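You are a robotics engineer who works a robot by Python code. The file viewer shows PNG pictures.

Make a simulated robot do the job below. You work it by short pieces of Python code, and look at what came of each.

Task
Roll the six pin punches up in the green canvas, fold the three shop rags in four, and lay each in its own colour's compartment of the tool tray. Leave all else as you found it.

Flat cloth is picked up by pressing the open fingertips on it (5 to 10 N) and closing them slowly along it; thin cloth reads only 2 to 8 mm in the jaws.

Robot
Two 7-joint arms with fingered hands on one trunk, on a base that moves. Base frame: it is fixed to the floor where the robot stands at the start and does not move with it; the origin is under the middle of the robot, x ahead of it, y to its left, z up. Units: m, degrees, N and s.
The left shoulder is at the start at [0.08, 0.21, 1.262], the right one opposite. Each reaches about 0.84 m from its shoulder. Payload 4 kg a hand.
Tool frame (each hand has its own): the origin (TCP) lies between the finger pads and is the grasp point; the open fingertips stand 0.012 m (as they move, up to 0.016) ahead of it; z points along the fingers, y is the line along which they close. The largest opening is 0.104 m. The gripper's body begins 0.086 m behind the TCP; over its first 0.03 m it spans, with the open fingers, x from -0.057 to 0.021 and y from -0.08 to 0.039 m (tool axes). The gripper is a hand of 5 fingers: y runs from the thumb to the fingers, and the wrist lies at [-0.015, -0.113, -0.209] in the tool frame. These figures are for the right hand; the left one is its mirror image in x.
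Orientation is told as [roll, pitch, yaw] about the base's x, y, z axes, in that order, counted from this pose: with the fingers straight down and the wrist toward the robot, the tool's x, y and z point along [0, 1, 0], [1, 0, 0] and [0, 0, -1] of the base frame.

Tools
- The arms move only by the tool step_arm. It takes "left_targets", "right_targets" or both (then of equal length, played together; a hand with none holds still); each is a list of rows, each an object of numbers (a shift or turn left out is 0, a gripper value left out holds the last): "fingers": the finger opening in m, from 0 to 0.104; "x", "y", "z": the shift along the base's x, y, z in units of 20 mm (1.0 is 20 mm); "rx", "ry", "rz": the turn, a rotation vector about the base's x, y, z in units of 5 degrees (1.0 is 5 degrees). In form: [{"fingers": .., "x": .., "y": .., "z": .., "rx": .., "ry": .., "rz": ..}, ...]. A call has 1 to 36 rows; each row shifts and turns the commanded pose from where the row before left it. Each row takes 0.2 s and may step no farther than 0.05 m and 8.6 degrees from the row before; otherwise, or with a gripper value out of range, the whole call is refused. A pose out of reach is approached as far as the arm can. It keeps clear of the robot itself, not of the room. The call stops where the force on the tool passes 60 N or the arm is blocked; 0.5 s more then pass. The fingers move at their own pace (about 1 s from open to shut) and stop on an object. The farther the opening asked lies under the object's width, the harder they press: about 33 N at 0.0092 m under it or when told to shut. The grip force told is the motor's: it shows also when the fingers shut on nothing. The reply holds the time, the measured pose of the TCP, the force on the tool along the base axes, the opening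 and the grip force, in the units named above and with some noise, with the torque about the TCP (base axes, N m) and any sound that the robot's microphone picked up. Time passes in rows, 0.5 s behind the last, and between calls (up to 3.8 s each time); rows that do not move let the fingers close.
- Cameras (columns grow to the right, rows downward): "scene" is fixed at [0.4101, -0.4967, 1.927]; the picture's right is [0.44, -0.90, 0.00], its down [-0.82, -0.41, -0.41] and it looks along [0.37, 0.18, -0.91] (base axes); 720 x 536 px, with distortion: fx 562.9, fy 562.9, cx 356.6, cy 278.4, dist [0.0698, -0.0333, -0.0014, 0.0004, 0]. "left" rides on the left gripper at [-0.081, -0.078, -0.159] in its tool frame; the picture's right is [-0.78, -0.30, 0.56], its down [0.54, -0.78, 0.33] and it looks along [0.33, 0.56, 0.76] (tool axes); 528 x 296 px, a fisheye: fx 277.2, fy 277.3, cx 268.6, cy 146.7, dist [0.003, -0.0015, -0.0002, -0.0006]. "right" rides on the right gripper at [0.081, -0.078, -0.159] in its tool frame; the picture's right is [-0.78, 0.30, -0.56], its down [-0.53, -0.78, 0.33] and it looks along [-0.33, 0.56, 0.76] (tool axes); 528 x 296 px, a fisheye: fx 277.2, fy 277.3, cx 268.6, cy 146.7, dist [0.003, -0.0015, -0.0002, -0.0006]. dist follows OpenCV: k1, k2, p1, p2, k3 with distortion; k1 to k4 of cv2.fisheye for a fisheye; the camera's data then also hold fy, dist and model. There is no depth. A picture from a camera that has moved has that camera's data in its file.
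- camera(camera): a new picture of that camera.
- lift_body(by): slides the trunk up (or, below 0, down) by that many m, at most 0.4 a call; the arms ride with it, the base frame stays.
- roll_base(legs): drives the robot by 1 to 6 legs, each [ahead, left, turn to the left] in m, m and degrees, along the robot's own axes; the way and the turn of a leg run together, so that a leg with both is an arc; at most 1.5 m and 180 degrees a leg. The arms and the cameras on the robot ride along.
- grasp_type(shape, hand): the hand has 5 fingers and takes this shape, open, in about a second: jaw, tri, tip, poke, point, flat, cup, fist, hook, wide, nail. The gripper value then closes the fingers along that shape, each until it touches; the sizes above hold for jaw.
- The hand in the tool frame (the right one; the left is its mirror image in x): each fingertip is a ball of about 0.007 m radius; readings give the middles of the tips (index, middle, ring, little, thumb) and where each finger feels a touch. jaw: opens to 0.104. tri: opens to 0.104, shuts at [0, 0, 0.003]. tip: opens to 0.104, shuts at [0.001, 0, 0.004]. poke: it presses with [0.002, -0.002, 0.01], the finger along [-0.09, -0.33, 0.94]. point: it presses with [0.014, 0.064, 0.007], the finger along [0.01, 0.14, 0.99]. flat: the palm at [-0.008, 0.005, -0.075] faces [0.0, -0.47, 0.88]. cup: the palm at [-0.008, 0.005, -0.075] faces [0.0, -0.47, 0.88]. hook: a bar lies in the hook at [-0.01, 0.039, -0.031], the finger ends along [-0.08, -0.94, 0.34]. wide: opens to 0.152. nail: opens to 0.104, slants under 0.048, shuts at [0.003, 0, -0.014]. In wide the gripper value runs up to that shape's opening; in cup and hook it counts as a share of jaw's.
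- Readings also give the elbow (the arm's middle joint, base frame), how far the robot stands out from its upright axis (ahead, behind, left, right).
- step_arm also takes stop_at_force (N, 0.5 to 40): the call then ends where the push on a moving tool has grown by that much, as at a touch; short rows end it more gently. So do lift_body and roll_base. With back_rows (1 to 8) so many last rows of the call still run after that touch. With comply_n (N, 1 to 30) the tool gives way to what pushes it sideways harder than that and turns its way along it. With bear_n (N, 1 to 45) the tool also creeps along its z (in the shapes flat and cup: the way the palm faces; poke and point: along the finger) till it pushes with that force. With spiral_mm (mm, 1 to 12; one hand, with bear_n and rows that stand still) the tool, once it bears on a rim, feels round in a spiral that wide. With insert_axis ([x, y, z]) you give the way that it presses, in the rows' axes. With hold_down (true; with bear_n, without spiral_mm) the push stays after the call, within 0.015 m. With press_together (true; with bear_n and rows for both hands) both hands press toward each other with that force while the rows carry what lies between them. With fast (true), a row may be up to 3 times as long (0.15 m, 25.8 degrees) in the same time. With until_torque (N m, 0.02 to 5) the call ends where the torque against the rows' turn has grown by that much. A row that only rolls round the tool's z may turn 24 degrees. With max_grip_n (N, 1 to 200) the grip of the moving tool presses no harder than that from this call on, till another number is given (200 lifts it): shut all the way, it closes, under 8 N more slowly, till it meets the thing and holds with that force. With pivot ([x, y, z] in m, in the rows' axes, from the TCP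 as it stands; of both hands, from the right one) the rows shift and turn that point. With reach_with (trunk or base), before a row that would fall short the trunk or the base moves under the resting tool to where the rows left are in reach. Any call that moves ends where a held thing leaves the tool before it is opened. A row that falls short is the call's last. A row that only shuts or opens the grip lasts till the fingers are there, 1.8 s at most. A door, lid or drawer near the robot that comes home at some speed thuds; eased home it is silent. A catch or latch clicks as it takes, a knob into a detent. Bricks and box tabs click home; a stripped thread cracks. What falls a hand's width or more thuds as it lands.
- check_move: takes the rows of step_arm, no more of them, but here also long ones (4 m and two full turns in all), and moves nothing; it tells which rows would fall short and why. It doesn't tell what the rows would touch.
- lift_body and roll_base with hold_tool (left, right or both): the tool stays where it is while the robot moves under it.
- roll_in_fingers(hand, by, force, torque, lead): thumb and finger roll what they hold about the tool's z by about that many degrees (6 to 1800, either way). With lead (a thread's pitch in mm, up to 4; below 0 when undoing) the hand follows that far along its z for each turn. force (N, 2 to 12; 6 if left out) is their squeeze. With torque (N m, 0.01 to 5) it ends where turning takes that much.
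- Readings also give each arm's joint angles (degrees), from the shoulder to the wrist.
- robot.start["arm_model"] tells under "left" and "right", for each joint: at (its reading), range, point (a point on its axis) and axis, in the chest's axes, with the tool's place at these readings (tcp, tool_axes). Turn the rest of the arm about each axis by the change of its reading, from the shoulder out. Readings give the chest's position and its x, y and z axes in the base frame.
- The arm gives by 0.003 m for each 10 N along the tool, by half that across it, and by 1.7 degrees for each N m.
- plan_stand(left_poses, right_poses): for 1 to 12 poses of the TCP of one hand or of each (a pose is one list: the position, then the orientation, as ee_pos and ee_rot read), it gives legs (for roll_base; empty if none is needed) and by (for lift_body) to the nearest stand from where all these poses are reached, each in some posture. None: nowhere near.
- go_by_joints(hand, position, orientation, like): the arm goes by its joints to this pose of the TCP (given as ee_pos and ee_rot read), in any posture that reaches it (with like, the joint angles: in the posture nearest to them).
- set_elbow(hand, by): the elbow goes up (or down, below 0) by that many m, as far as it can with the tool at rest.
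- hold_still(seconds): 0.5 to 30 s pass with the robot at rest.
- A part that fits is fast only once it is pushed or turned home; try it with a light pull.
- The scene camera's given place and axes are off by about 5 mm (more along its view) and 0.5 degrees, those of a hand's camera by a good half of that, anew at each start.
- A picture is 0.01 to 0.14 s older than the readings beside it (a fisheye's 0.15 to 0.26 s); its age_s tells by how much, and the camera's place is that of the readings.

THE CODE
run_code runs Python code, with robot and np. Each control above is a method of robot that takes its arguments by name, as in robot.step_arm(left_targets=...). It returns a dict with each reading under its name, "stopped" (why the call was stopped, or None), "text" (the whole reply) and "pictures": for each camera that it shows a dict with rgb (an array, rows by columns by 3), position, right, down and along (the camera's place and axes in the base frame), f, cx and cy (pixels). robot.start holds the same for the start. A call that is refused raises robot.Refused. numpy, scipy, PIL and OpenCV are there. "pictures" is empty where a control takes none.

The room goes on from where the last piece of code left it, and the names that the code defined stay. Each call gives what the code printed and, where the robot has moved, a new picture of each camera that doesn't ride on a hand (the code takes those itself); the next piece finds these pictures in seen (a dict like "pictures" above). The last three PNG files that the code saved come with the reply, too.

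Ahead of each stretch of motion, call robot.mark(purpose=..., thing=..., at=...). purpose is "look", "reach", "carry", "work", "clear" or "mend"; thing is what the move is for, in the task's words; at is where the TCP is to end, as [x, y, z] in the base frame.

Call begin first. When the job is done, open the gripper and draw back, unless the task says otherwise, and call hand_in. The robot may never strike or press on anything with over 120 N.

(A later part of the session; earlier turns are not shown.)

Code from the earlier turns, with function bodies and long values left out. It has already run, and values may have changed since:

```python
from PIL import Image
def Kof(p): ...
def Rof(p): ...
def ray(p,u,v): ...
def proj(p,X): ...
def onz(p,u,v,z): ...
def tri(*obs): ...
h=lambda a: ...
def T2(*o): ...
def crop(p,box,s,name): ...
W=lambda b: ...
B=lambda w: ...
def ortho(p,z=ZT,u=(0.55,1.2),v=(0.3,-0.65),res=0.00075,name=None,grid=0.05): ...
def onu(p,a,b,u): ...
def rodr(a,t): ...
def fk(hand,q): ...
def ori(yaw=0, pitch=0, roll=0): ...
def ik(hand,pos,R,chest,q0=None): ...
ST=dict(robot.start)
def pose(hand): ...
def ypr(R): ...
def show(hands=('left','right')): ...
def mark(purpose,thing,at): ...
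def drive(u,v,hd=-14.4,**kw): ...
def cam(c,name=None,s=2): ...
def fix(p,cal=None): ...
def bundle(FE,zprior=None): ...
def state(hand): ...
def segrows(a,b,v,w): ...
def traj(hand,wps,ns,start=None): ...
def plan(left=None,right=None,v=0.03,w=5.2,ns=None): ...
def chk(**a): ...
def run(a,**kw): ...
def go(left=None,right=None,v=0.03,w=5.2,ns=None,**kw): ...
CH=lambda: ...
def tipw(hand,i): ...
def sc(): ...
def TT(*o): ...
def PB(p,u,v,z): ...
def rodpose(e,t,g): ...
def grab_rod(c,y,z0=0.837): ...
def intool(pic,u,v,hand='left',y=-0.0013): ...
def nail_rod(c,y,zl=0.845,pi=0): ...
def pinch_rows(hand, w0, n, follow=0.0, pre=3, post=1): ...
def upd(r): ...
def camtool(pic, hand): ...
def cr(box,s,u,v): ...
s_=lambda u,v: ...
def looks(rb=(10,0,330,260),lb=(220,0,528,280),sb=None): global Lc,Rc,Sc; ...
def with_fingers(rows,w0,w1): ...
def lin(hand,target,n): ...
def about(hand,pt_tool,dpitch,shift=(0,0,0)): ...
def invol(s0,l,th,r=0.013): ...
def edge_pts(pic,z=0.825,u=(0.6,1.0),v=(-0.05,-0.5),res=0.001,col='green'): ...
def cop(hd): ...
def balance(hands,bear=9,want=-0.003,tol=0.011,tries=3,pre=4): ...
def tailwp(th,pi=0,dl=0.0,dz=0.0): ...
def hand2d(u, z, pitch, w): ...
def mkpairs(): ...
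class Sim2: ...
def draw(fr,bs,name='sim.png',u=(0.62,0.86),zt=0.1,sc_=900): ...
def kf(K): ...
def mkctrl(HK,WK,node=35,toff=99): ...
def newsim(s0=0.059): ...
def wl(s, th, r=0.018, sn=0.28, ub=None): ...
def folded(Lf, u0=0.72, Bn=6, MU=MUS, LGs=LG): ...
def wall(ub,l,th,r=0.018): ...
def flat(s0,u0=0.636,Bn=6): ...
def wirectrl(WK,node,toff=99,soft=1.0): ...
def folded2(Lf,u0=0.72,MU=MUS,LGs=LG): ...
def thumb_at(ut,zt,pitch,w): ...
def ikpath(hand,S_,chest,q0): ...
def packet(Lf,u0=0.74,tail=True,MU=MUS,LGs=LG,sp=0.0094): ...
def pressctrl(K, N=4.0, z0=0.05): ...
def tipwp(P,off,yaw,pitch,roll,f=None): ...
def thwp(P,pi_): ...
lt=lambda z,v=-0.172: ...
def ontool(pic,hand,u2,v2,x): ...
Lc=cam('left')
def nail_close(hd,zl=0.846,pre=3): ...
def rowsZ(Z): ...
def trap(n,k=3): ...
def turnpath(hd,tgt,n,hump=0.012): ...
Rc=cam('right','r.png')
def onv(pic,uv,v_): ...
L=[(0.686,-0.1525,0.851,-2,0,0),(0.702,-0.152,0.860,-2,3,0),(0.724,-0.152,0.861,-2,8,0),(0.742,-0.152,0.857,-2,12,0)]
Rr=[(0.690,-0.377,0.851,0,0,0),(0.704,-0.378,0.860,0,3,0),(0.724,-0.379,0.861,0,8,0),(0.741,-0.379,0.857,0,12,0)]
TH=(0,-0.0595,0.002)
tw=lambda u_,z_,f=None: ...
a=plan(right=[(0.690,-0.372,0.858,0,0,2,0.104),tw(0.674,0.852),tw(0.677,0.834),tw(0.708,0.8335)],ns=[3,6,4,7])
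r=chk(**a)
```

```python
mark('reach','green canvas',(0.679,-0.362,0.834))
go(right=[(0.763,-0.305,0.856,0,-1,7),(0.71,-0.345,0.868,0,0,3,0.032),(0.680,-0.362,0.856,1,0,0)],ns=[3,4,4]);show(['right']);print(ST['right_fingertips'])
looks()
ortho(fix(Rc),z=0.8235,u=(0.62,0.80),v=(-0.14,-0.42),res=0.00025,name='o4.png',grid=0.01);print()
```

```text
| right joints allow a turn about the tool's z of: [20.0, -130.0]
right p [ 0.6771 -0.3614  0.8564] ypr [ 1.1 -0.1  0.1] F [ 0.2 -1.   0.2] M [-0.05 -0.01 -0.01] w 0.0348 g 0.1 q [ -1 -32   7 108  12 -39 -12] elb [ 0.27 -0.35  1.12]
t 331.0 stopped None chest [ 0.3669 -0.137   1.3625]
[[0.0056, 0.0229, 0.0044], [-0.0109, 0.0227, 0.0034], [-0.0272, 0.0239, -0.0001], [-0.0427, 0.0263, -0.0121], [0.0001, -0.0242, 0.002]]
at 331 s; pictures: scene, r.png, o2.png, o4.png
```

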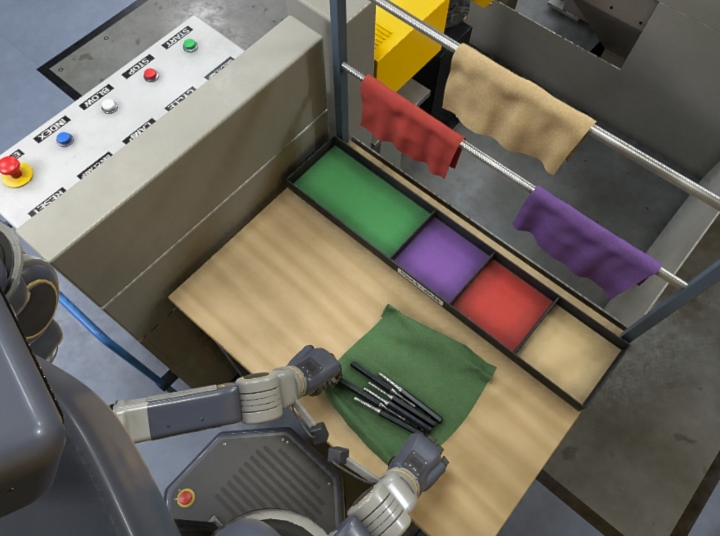

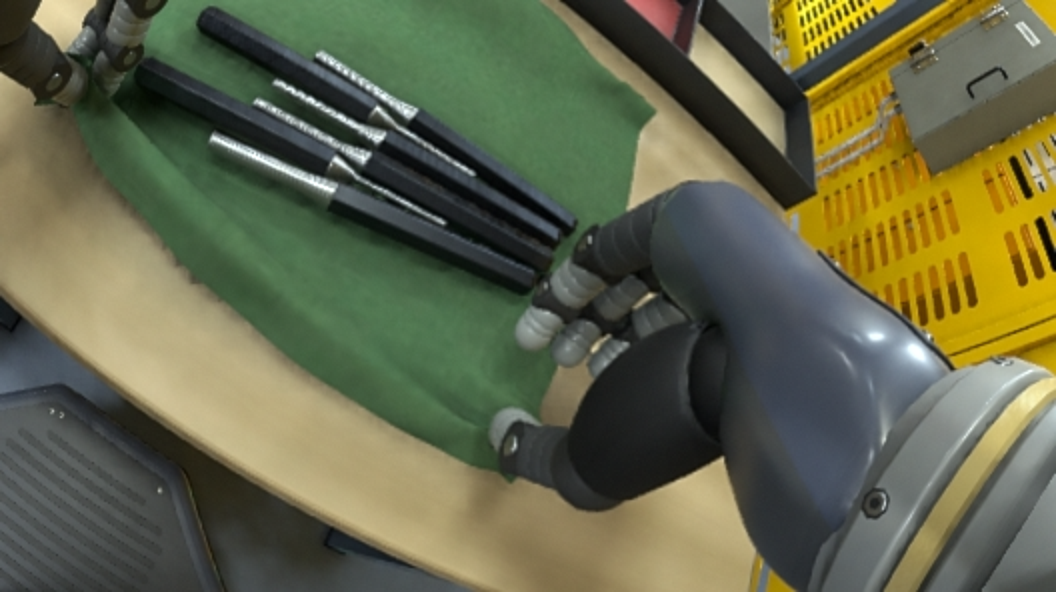

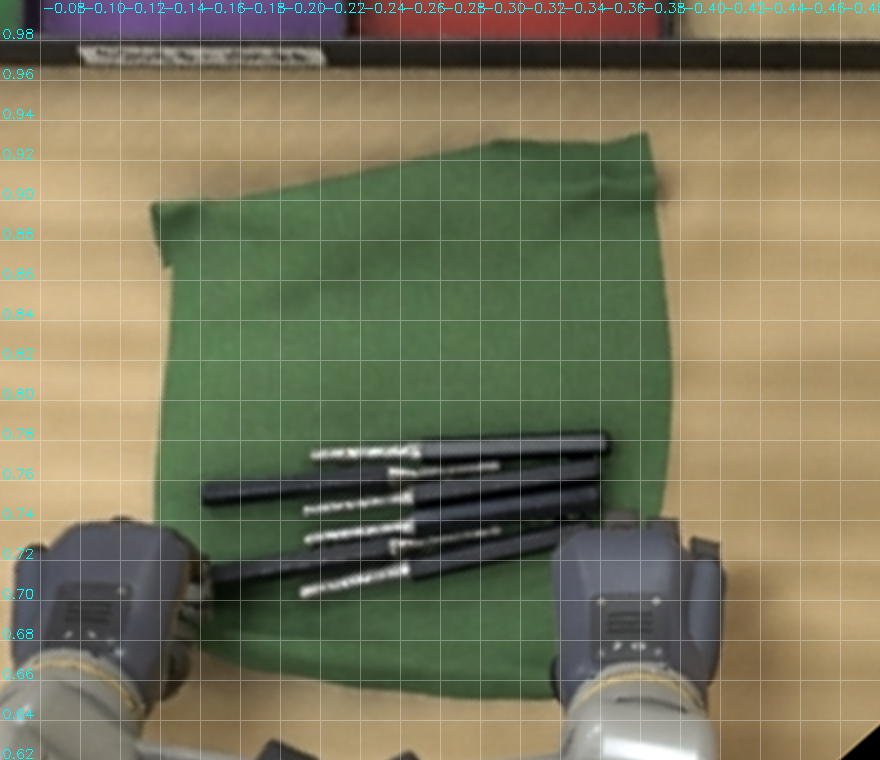

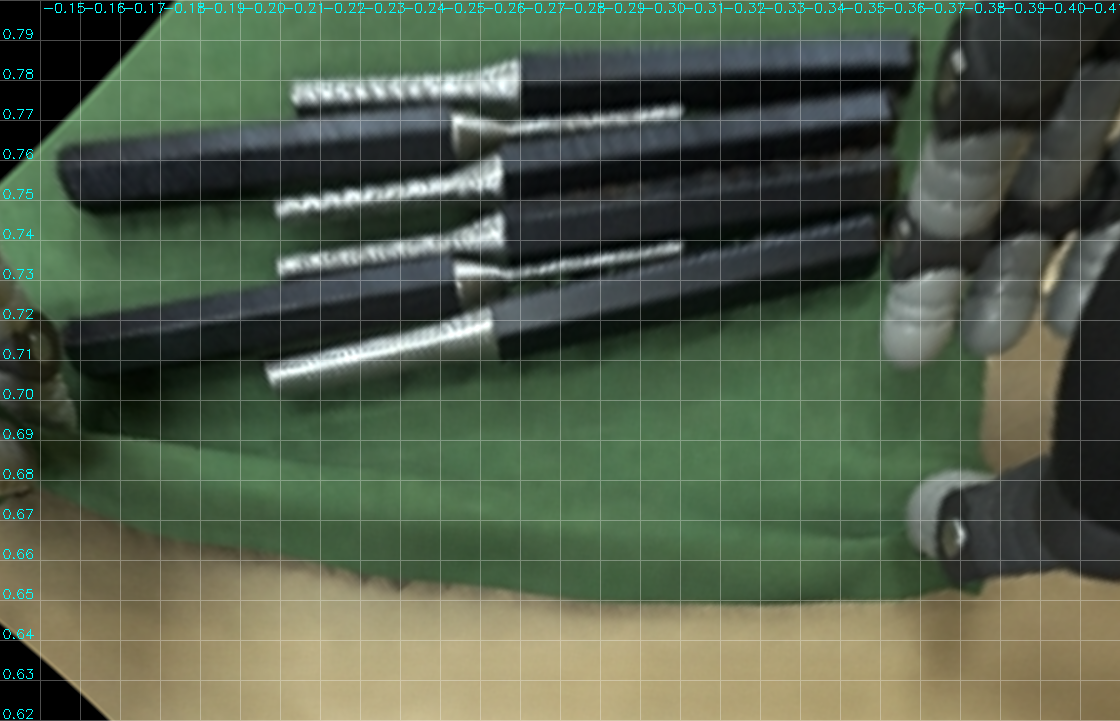

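```python
go(right=[(0.6795,-0.3635,0.834,1,0,0)],ns=[4])
print(balance(['right'],bear=7,pre=4))
mark('work','green canvas',(0.688,-0.363,0.833))
run(dict(right_targets=pinch_rows('right',0.033,8,0.6,pre=0)),bear_n=7,max_grip_n=24);show();print(ST['right_fingertips'])
looks()
```

```text
| right joints allow a turn about the tool's z of: [20.0, -120.0]
  | left_mean force: [0.11, -0.26, -0.13] | right_mean force: [0.41, -0.28, 4.5] | right joints allow a turn about the tool's z of: [20.0, -120.0]
cop {'right': np.float64(0.0127)} {'right': array([ 0.831,  1.1  , -0.4  ])} {'right': None}
  | right joints allow a turn about the tool's z of: [20.0, -120.0]
cop {'right': np.float64(-0.0068)} {'right': array([ 0.8313,  1.    , -0.9   ])} {'right': None}
True
  | right joints allow a turn about the tool's z of: [20.0, -120.0]
left p [ 0.6838 -0.151   0.8372] ypr [-2.   0.6 -0.1] F [ 0.1 -0.1  0.1] M [-0.01  0.01  0.03] w 0.005 g 21.4 q [ 24 -23 -58  90 -45 -50  46] elb [0.33 0.04 1.09]
right p [ 0.693  -0.3649  0.8319] ypr [ 1. -1.  0.] F [-1.4 -1.6  8.1] M [-0.   -0.11 -0.05] w 0.0075 g 23.4 q [ -2 -29   8 101  13 -35 -13] elb [ 0.29 -0.35  1.11]
t 336.8 stopped None chest [ 0.3681 -0.1376  1.3629]
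[[0.0071, 0.0117, 0.0036], [-0.0113, 0.0088, 0.003], [-0.0268, 0.0065, 0.0], [-0.0433, 0.0087, -0.0111], [0.0019, -0.0007, -0.0011]]
at 337 s; pictures: scene, l.png, r.png, o2.png
```

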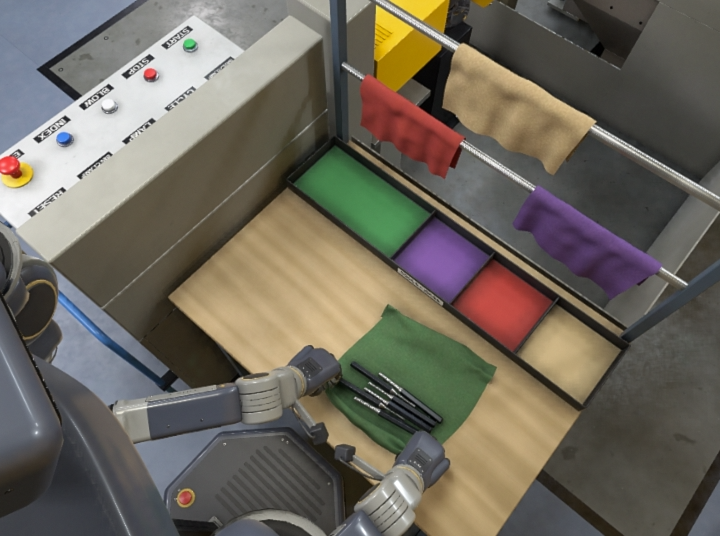

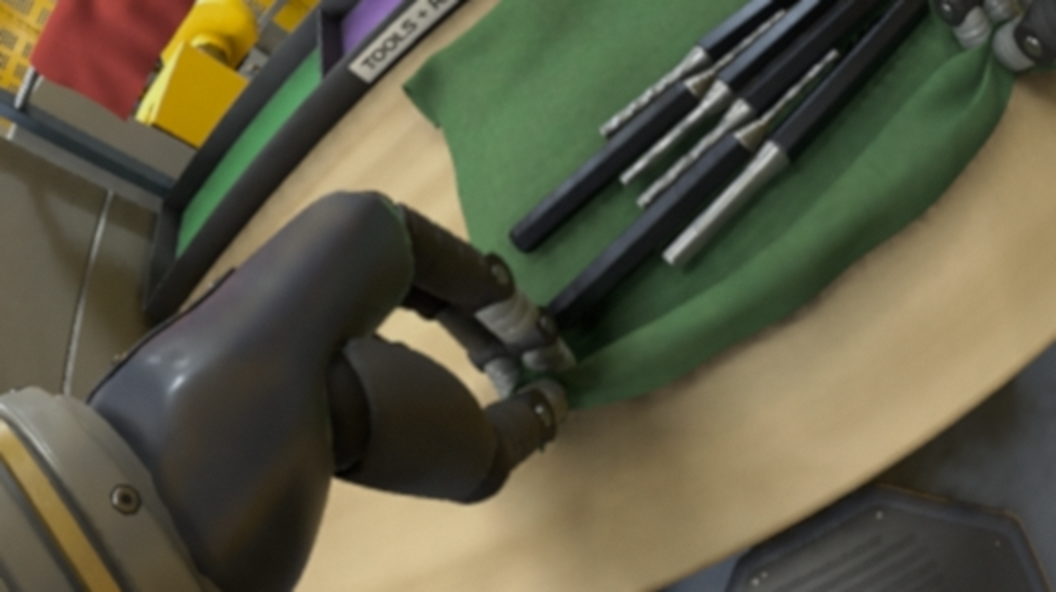

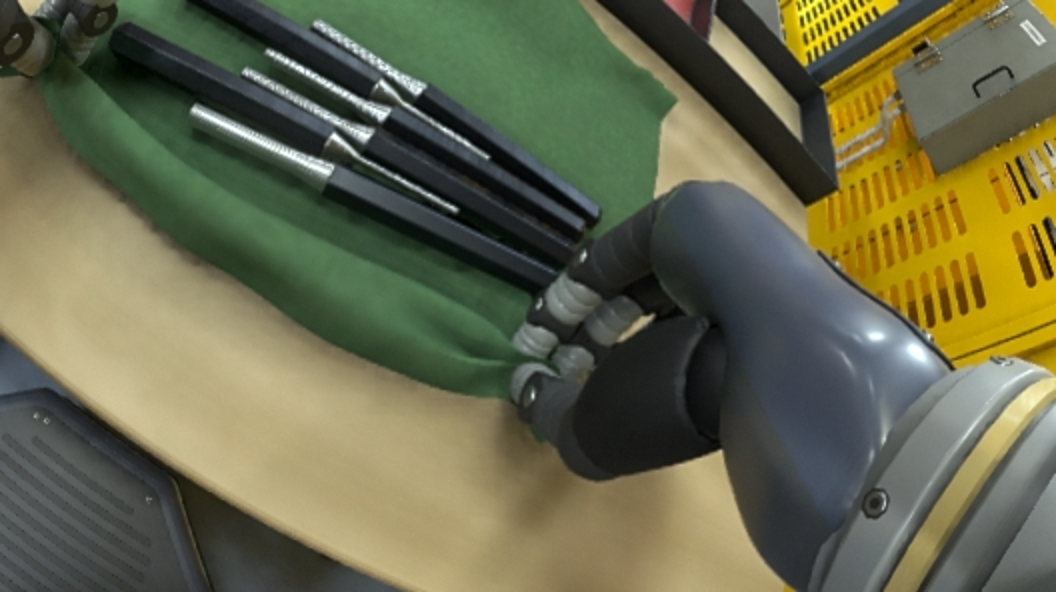

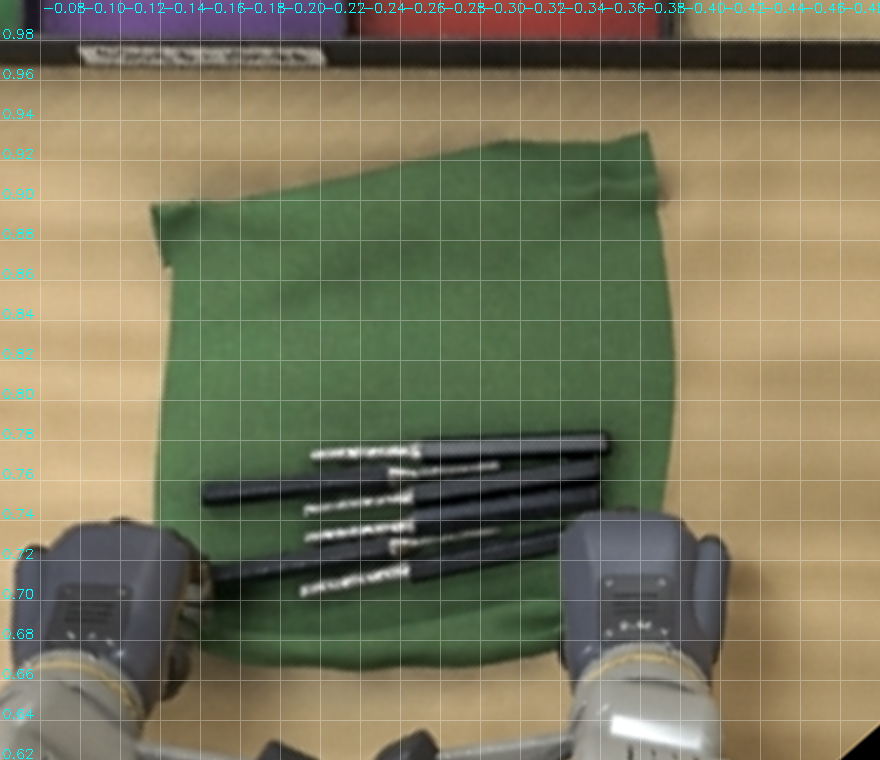

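```python
mark('work','green canvas',(0.748,-0.366,0.855))
L=[(0.690,-0.1505,0.851,-2,0,0),(0.710,-0.150,0.860,-2,3,0),(0.738,-0.150,0.861,-2,7,0),(0.760,-0.150,0.856,-2,10,0)]
Rr=[(0.695,-0.365,0.851,1,0,0),(0.710,-0.366,0.862,1,3,0),(0.730,-0.367,0.863,1,7,0),(0.747,-0.367,0.857,1,10,0)]
a=plan(left=L,right=Rr,ns=[5,4,5,5])
a['right_targets'][0]['z']+=0.2
chk(**a)
run(a);show()
looks()
```

```text
19 rows: every row is in reach
left fingertips at the last pose, as now bent (base frame): [[0.704, -0.346, 0.852], [0.709, -0.329, 0.853], [0.713, -0.313, 0.923], [0.716, -0.301, 0.927], [0.697, -0.336, 0.858]]
right fingertips at the last pose, as now bent (base frame): [[0.643, -0.536, 0.851], [0.636, -0.553, 0.852], [0.631, -0.568, 0.856], [0.631, -0.585, 0.867], [0.63, -0.538, 0.858]]
  | left joints allow a turn about the tool's z of: [160.0, -120.0] | right joints allow a turn about the tool's z of: [190.0, -190.0]
left p [ 0.7617 -0.1504  0.8556] ypr [-2.  10.5 -0.2] F [ 0.4 -2.2 -1.7] M [-0.01  0.03 -0.01] w 0.005 g 22.1 q [ 20  17 -77  84  -6 -72  58] elb [0.52 0.12 1.08]
right p [ 0.7445 -0.3666  0.857 ] ypr [ 0.8 10.5  0.2] F [ 0.2  1.7 -0.3] M [-0.02 -0.01  0.01] w 0.0034 g 23.6 q [ -1 -11   8  99   6 -62  -9] elb [ 0.37 -0.35  1.07]
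t 341.1 stopped None chest [ 0.3708 -0.1375  1.3632]
at 342 s; pictures: scene, l.png, r.png, o2.png
```

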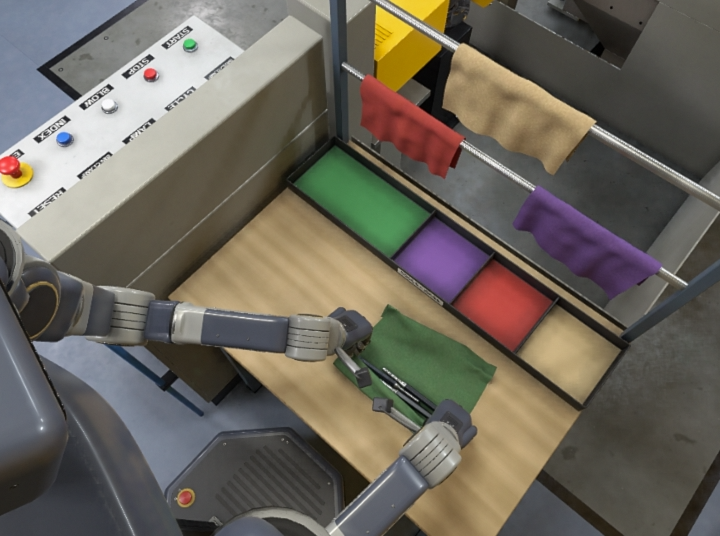

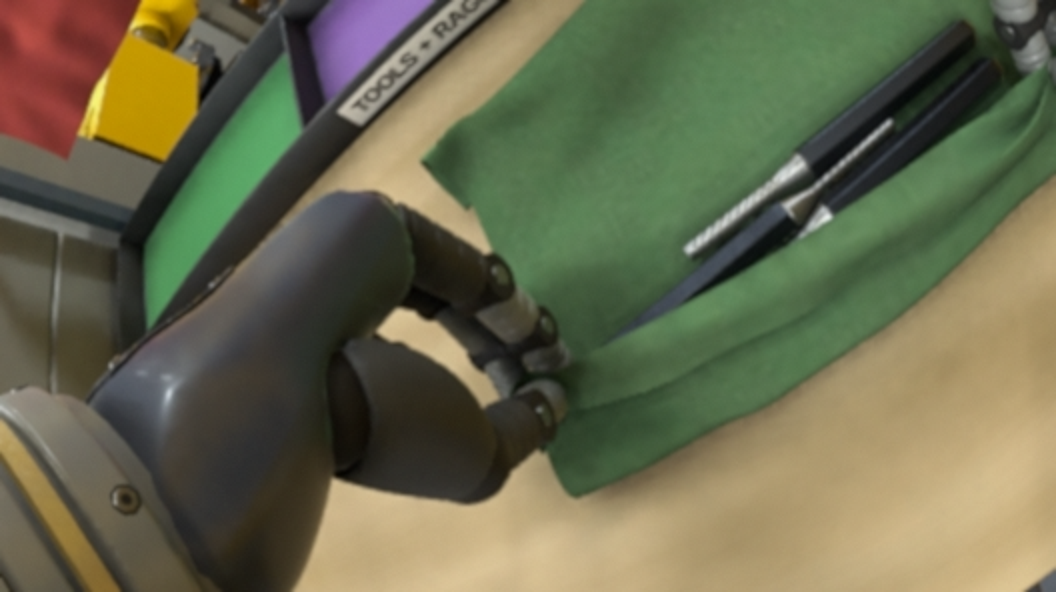

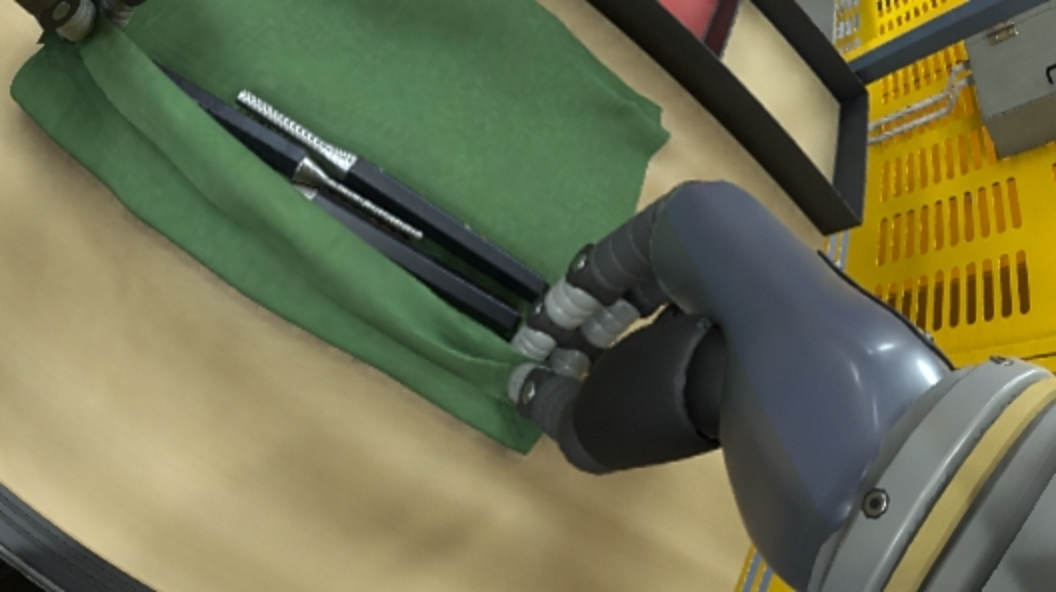

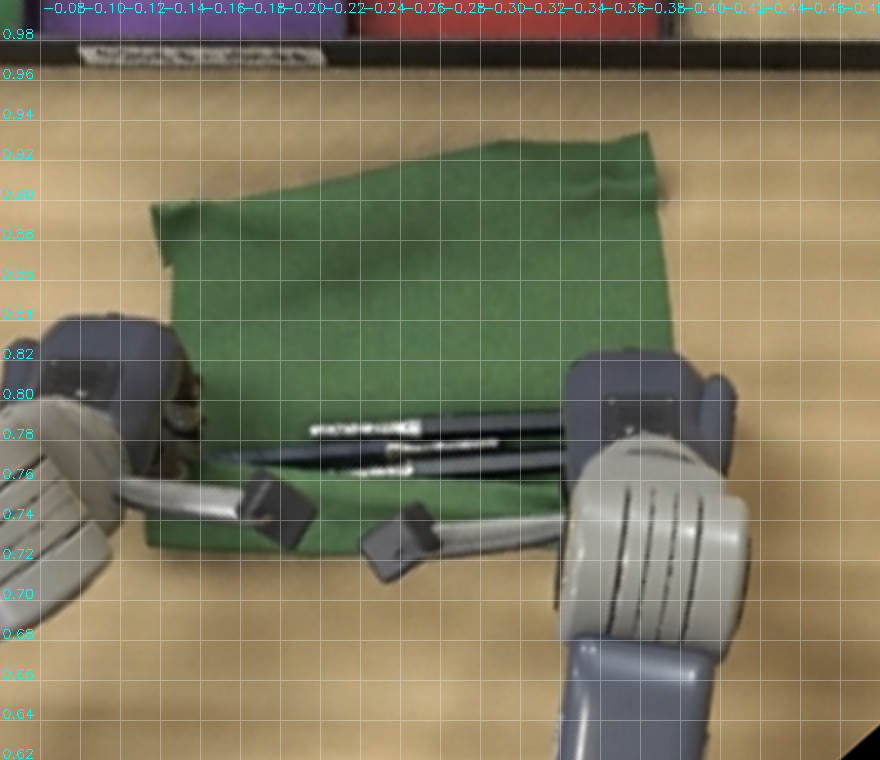

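```python
T2=(0,-0.025,0.0025)
mark('work','green canvas',(0.835,-0.352,0.854))
L=[tipwp((0.757,-0.151,0.855),T2,-2,3,-2,0.036),tipwp((0.760,-0.160,0.8495),T2,-2,-4,-6),tipwp((0.785,-0.170,0.849),T2,-2,-6,-8),tipwp((0.812,-0.172,0.846),T2,-2,-6,-8),tipwp((0.83,-0.168,0.875),T2,-2,-4,-6)]
Rr=[tipwp((0.742,-0.366,0.855),T2,1,3,2,0.036),tipwp((0.748,-0.358,0.8495),T2,1,-4,6),tipwp((0.78,-0.350,0.849),T2,1,-6,8),tipwp((0.812,-0.350,0.846),T2,1,-6,8),tipwp((0.83,-0.354,0.875),T2,1,-4,6)]
a=plan(left=L,right=Rr,ns=[3,3,4,4,3])
r=chk(**a)
if 'every row' in r['text']:
    run(a);show();looks()
```

```text
17 rows: every row is in reach
left fingertips at the last pose, as now bent (base frame): [[0.791, -0.387, 0.879], [0.796, -0.371, 0.878], [0.785, -0.342, 0.944], [0.787, -0.33, 0.947], [0.782, -0.377, 0.882]]
right fingertips at the last pose, as now bent (base frame): [[0.754, -0.553, 0.877], [0.746, -0.567, 0.875], [0.738, -0.582, 0.876], [0.735, -0.599, 0.887], [0.739, -0.554, 0.879]]
  | left joints allow a turn about the tool's z of: [50.0, -120.0] | right joints allow a turn about the tool's z of: [180.0, -170.0]
left p [ 0.8534 -0.1677  0.8802] ypr [-2.2 -4.4 -5.6] F [-0.4 -0.3  0.1] M [ 0.02 -0.01  0.03] w 0.0381 g 0.1 q [ 16  25 -75  78 -11 -58  67] elb [0.56 0.13 1.09]
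right p [ 0.8554 -0.3537  0.8793] ypr [ 1.  -3.9  5.8] F [ 0.  -1.6  0.3] M [ 0.02 -0.04 -0.02] w 0.0358 g 0.0 q [ -1   1  10  88  15 -50 -14] elb [ 0.43 -0.34  1.06]
t 345.9 stopped None chest [ 0.3713 -0.1375  1.3629]
at 346 s; pictures: scene, l.png, r.png, o2.png
```

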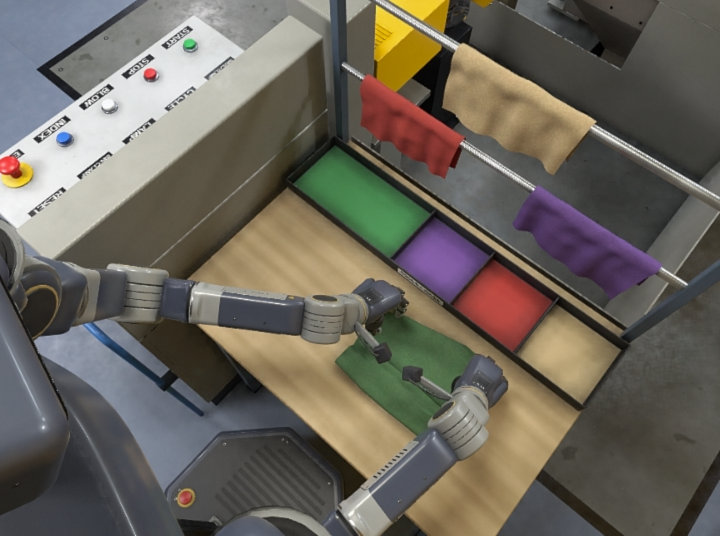

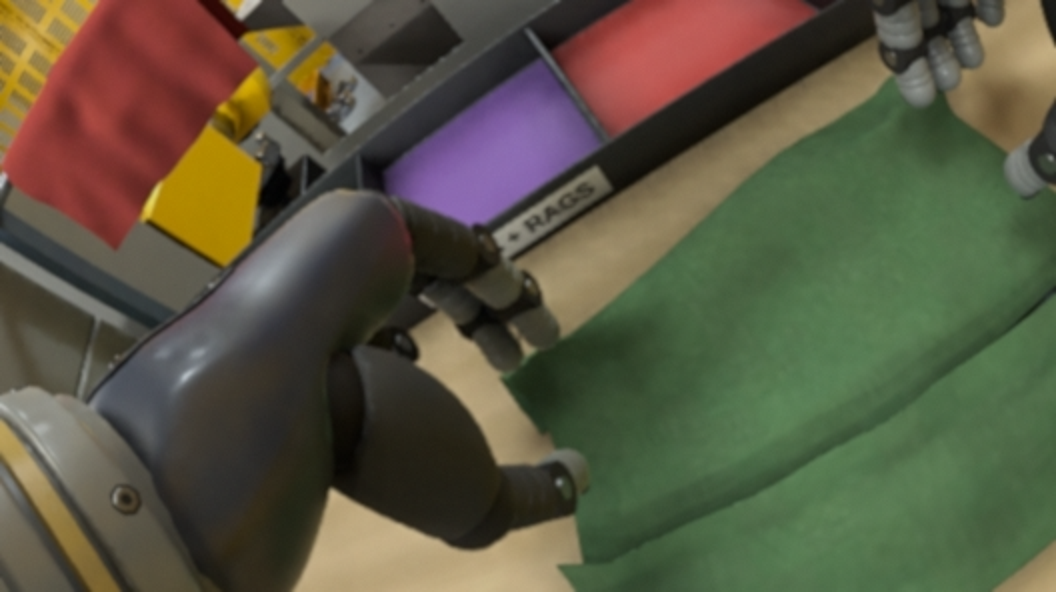

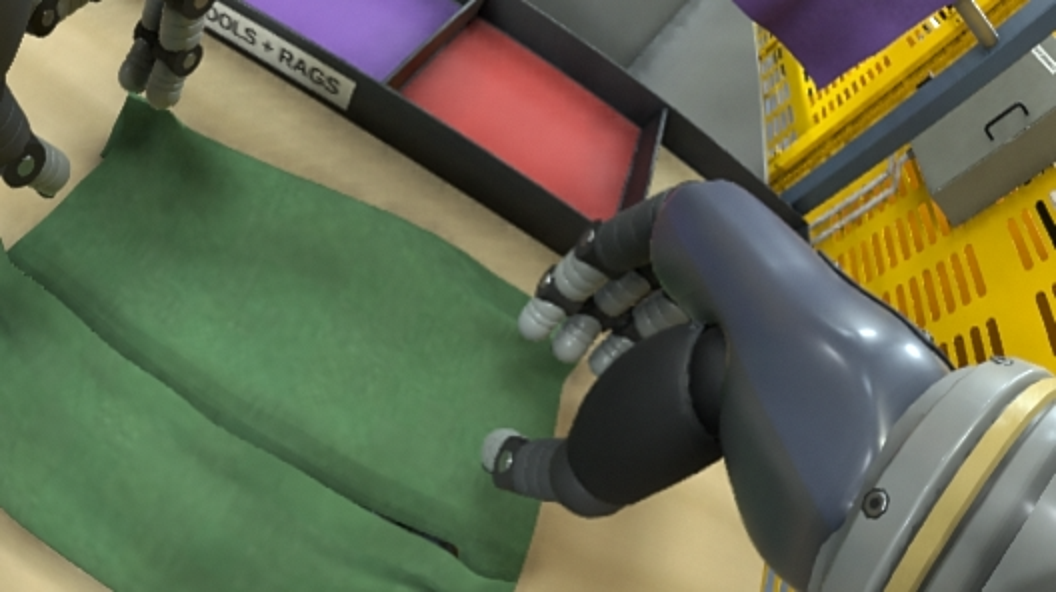

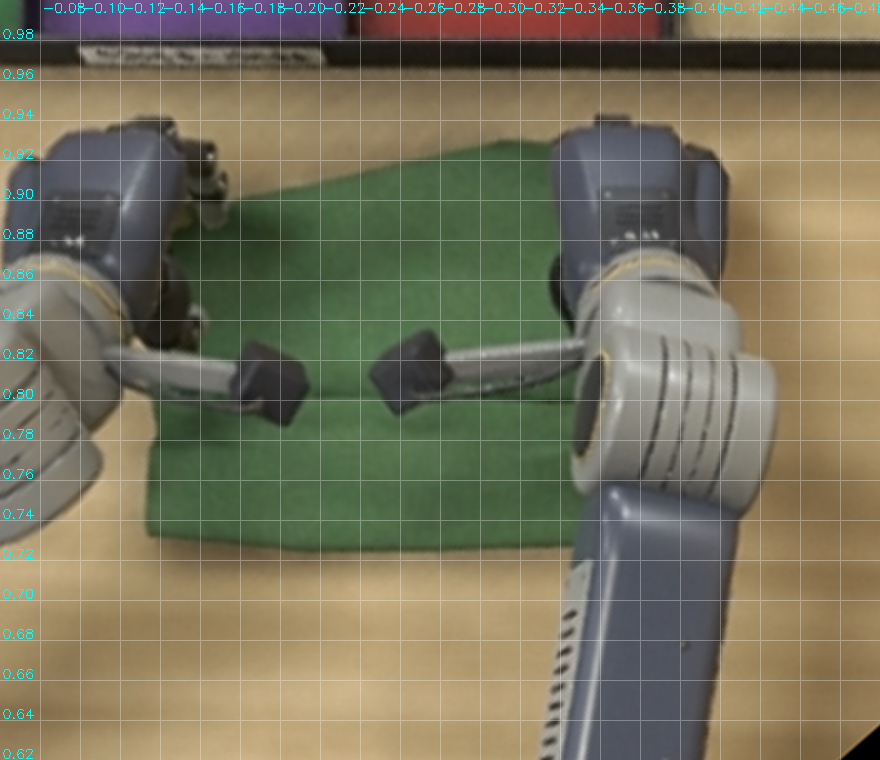

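```python
mark('reach','green canvas',(0.904,-0.366,0.834))
go(left=[(0.888,-0.160,0.866,-3,0,0,0.034)],right=[(0.902,-0.364,0.866,3,0,0,0.032)],ns=[5]);show()
looks()
A_=ortho(fix(Lc),z=0.825,u=(0.80,0.96),v=(-0.11,-0.26),res=0.00025,name='o3.png',grid=0.01)
B_=ortho(fix(Rc),z=0.825,u=(0.80,0.96),v=(-0.27,-0.42),res=0.00025,name='o4.png',grid=0.01)
im=Image.new('RGB',(1210,641));im.paste(Image.open('o3.png'),(0,0));im.paste(Image.open('o4.png'),(608,0));im.save('o5.png')
Image.fromarray(Lc['rgb']).resize((1056,592),Image.BICUBIC).save('l.png');Image.fromarray(Rc['rgb']).resize((1056,592),Image.BICUBIC).save('r.png')
```

```text
| left joints allow a turn about the tool's z of: [110.0, -80.0] | right joints allow a turn about the tool's z of: [130.0, -110.0]
left p [ 0.8867 -0.1601  0.869 ] ypr [-2.6 -0.1 -0.5] F [0.  0.2 0.4] M [-0.01  0.01  0.  ] w 0.0315 g 0.1 q [  7  34 -70  67  -1 -60  64] elb [0.61 0.11 1.11]
right p [ 0.9008 -0.3644  0.864 ] ypr [ 3.3 -0.1 -0. ] F [ 0.2 -0.6  0.1] M [ 0.01 -0.02 -0.01] w 0.0317 g 0.0 q [ -2  12  10  76   7 -51 -14] elb [ 0.49 -0.34  1.07]
t 347.4 stopped None chest [ 0.3714 -0.1367  1.3614]
at 347 s; pictures: scene, o5.png, l.png, r.png
```

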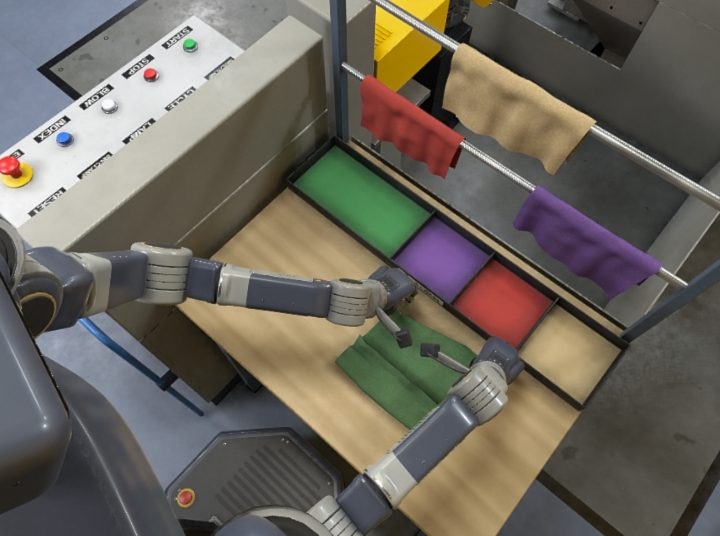

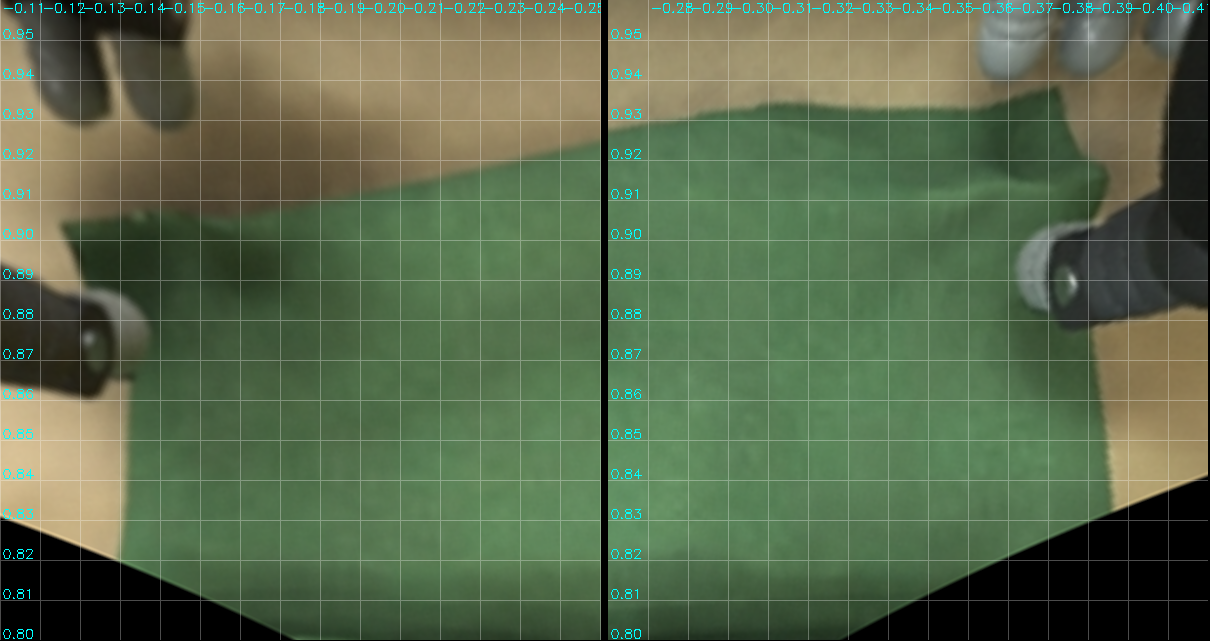

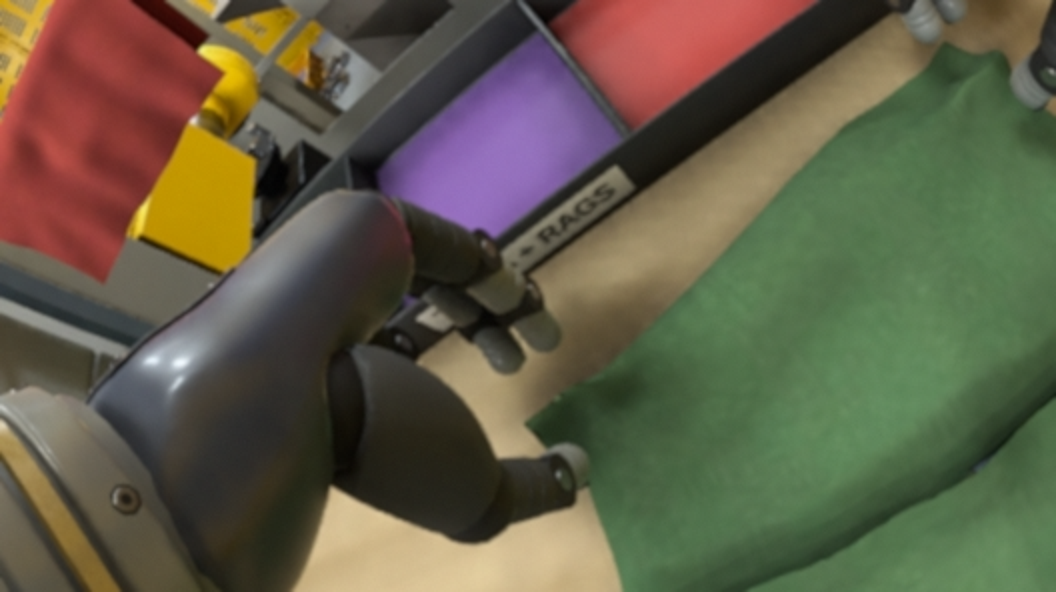

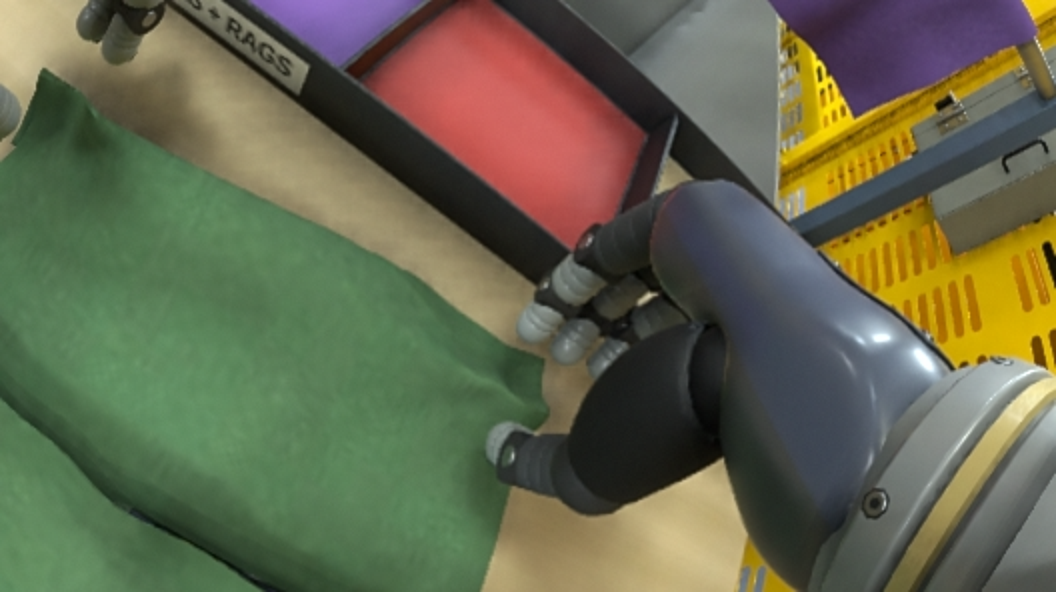

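```python
print('left fold corner',TT((Lc,526,423),(Rc,43,69)))
print('left fold',TT((Lc,578,382),(Rc,97,108)))
print('flap edge',TT((Lc,985,464),(Rc,133,514)))
print('right corner',TT((Lc,946,44),(Rc,544,358)))
print('right ridge',TT((Lc,1003,54),(Rc,549,410)))
```

```text
left fold corner (array([ 0.8938, -0.1369,  0.8446]), [0.0003, 0.0003])
left fold (array([ 0.9075, -0.1556,  0.822 ]), [0.0009, 0.0009])
flap edge (array([ 0.7966, -0.2713,  0.8443]), [0.0003, 0.0003])
right corner (array([ 0.9382, -0.3824,  0.824 ]), [0.0009, 0.0009])
right ridge (array([ 0.9073, -0.385 ,  0.8419]), [0.0016, 0.0016])
at 347 s; pictures: none, as the robot has not moved
```

```python
go(left=[(0.890,-0.157,0.834,-3,0,0)],right=[(0.9055,-0.363,0.834,3,-0.5,0)],ns=[5])
print(balance(['left','right'],bear=7,pre=4,tol=0.014,tries=1))
mark('work','green canvas',(0.895,-0.363,0.833))
run(dict(left_targets=pinch_rows('left',0.033,8,-0.6,pre=0),right_targets=pinch_rows('right',0.032,8,-0.6,pre=0)),bear_n=7,max_grip_n=24);show();print(ST['right_fingertips'],ST['left_fingertips'])
looks()
```

```text
| left joints allow a turn about the tool's z of: [50.0, -70.0] | right joints allow a turn about the tool's z of: [120.0, -90.0]
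  | left_mean force: [-0.34, -0.6, 5.23] | right_mean force: [-0.53, 0.0, 4.42] | left joints allow a turn about the tool's z of: [50.0, -70.0] | right joints allow a turn about the tool's z of: [120.0, -90.0]
cop {'left': np.float64(-0.0312), 'right': np.float64(-0.0176)} {'left': array([ 0.8322, -3.3   ,  0.    ]), 'right': array([ 0.8322,  3.1   , -0.8   ])} {'left': None, 'right': None}
  | left_touch: [[-0.0124, 0.0244, 0.0122], [0.0118, 0.0228, 0.0114], -, -, -] | left joints allow a turn about the tool's z of: [50.0, -60.0] | right joints allow a turn about the tool's z of: [120.0, -90.0]
cop {'left': np.float64(0.0024), 'right': np.float64(-0.0141)} {'left': array([ 0.8325, -3.2   ,  0.8   ]), 'right': array([0.8325, 3.2   , 0.    ])} {'left': [[-0.0124, 0.0244, 0.0122], [0.0118, 0.0228, 0.0114], None, None, None], 'right': None}
True
  | left_touch: [[-0.0057, 0.0124, 0.0112], -, -, -, -] | left joints allow a turn about the tool's z of: [50.0, -70.0] | right joints allow a turn about the tool's z of: [120.0, -90.0]
left p [ 0.8843 -0.1549  0.8314] ypr [-3.   0.6  0.4] F [2.6 2.3 8.2] M [-0.07 -0.14  0.01] w 0.0074 g 24.0 q [  5  32 -70  60  -3 -54  65] elb [0.6  0.1  1.11]
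right p [ 0.9023 -0.3632  0.8306] ypr [ 2.9 -0.7  0.2] F [ 0.9 -1.8  7.4] M [ 0.06 -0.09  0.01] w 0.0088 g 23.9 q [ -1  12  10  70   8 -45 -16] elb [ 0.49 -0.34  1.07]
t 353.1 stopped None chest [ 0.3696 -0.1371  1.3636]
[[0.0071, 0.0119, 0.0041], [-0.011, 0.0097, 0.002], [-0.0273, 0.0084, 0.0006], [-0.0434, 0.0103, -0.0126], [0.0004, 0.0015, -0.002]] [[-0.009, 0.0107, 0.0025], [0.0086, 0.0074, 0.0015], [0.0247, -0.0039, -0.0645], [0.037, -0.0053, -0.0691], [-0.0029, -0.0009, -0.0008]]
at 354 s; pictures: scene, l.png, r.png, o2.png
```

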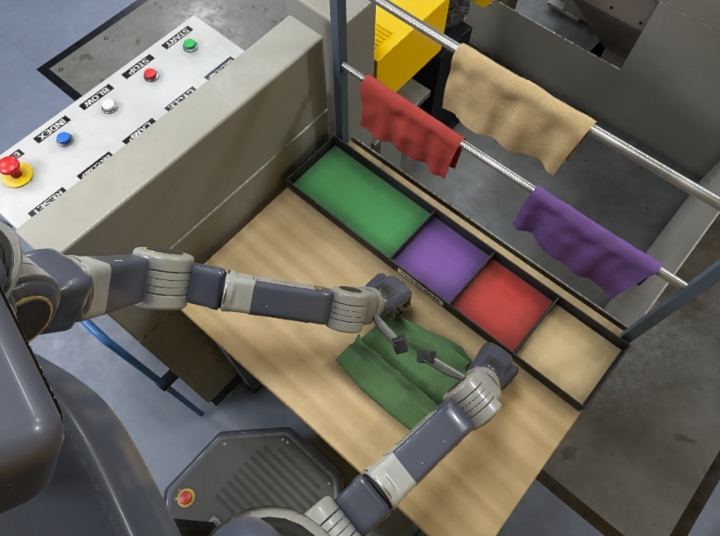

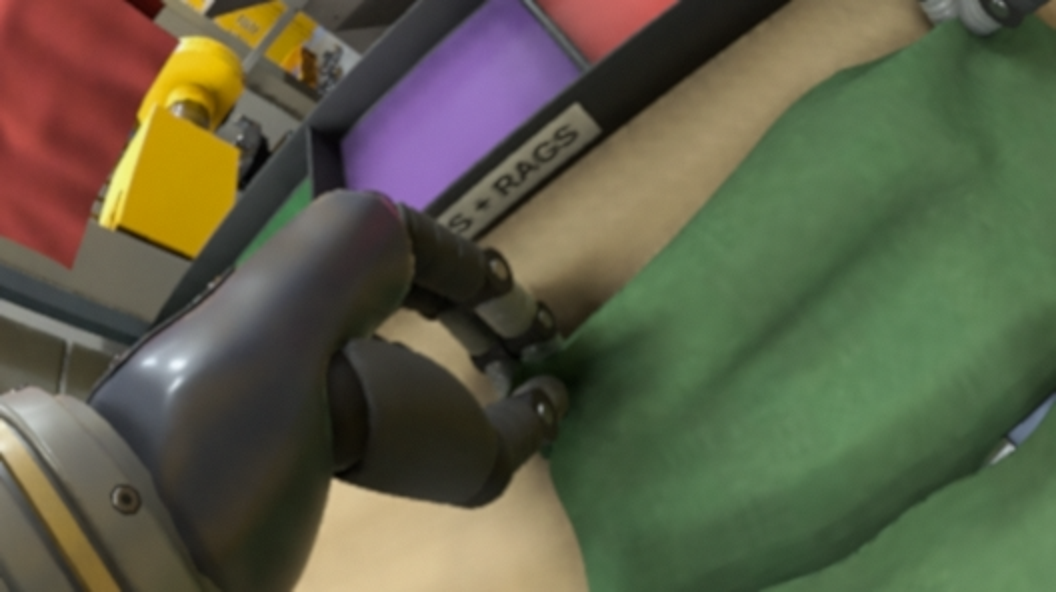

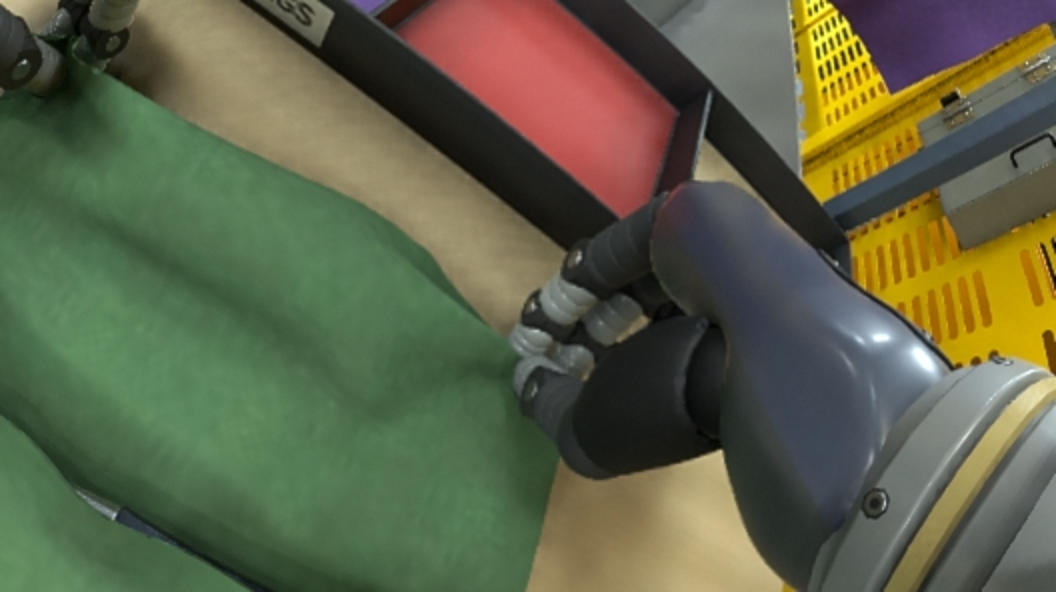

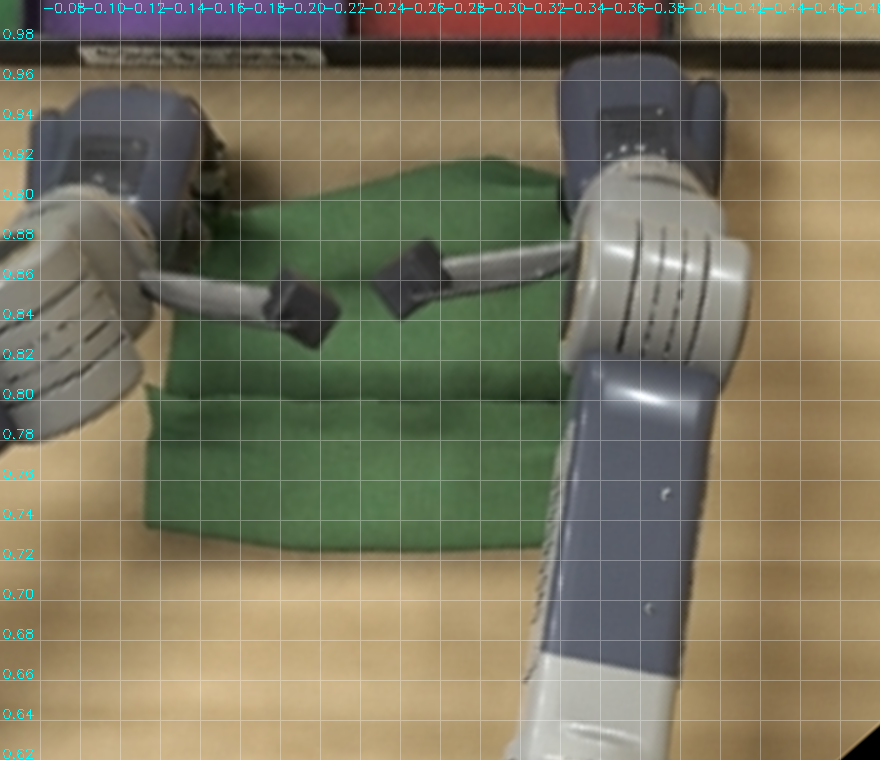

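```python
mark('work','green canvas',(0.715,-0.364,0.855))
L=[(0.880,-0.154,0.853,-2,-2,0),(0.853,-0.152,0.876,-1,-8,0),(0.805,-0.150,0.877,0,-12,0),(0.76,-0.149,0.867,0,-12,0),(0.729,-0.148,0.856,0,-8,0)]
Rr=[(0.897,-0.364,0.853,2,-2,0),(0.866,-0.364,0.879,1,-8,0),(0.81,-0.363,0.881,0,-12,0),(0.755,-0.362,0.869,0,-12,0),(0.718,-0.361,0.856,0,-8,0)]
a=plan(left=L,right=Rr,ns=[4,4,4,4,5])
for hd in ('left','right'): a[hd+'_targets'][0]['z']+=0.2
r=chk(**a)
if 'every row' in r['text']:
    run(a);show();looks()
```

```text
21 rows: every row is in reach
left fingertips at the last pose, as now bent (base frame): [[0.674, -0.338, 0.853], [0.673, -0.316, 0.856], [0.66, -0.299, 0.92], [0.662, -0.287, 0.925], [0.664, -0.329, 0.856]]
right fingertips at the last pose, as now bent (base frame): [[0.614, -0.525, 0.854], [0.608, -0.541, 0.855], [0.599, -0.556, 0.856], [0.596, -0.571, 0.869], [0.602, -0.528, 0.859]]
  | left joints allow a turn about the tool's z of: [100.0, -130.0] | right joints allow a turn about the tool's z of: [20.0, -120.0]
left p [ 0.7273 -0.1484  0.8559] ypr [-0.3 -7.6  0.1] F [ 0.1 -0.1  0.4] M [-0.02 -0.03 -0.01] w 0.0 g 23.4 q [  51   15 -122   89  -32  -70   82] elb [0.49 0.15 1.08]
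right p [ 0.7133 -0.3611  0.8578] ypr [-0.1 -7.7 -0.3] F [-0.1 -0.   0.8] M [0.02 0.01 0.02] w 0.0038 g 24.2 q [ -2 -30   6 104  10 -30 -10] elb [ 0.28 -0.35  1.11]
t 358.4 stopped None chest [ 0.3682 -0.1375  1.363 ]
at 358 s; pictures: scene, l.png, r.png, o2.png
```

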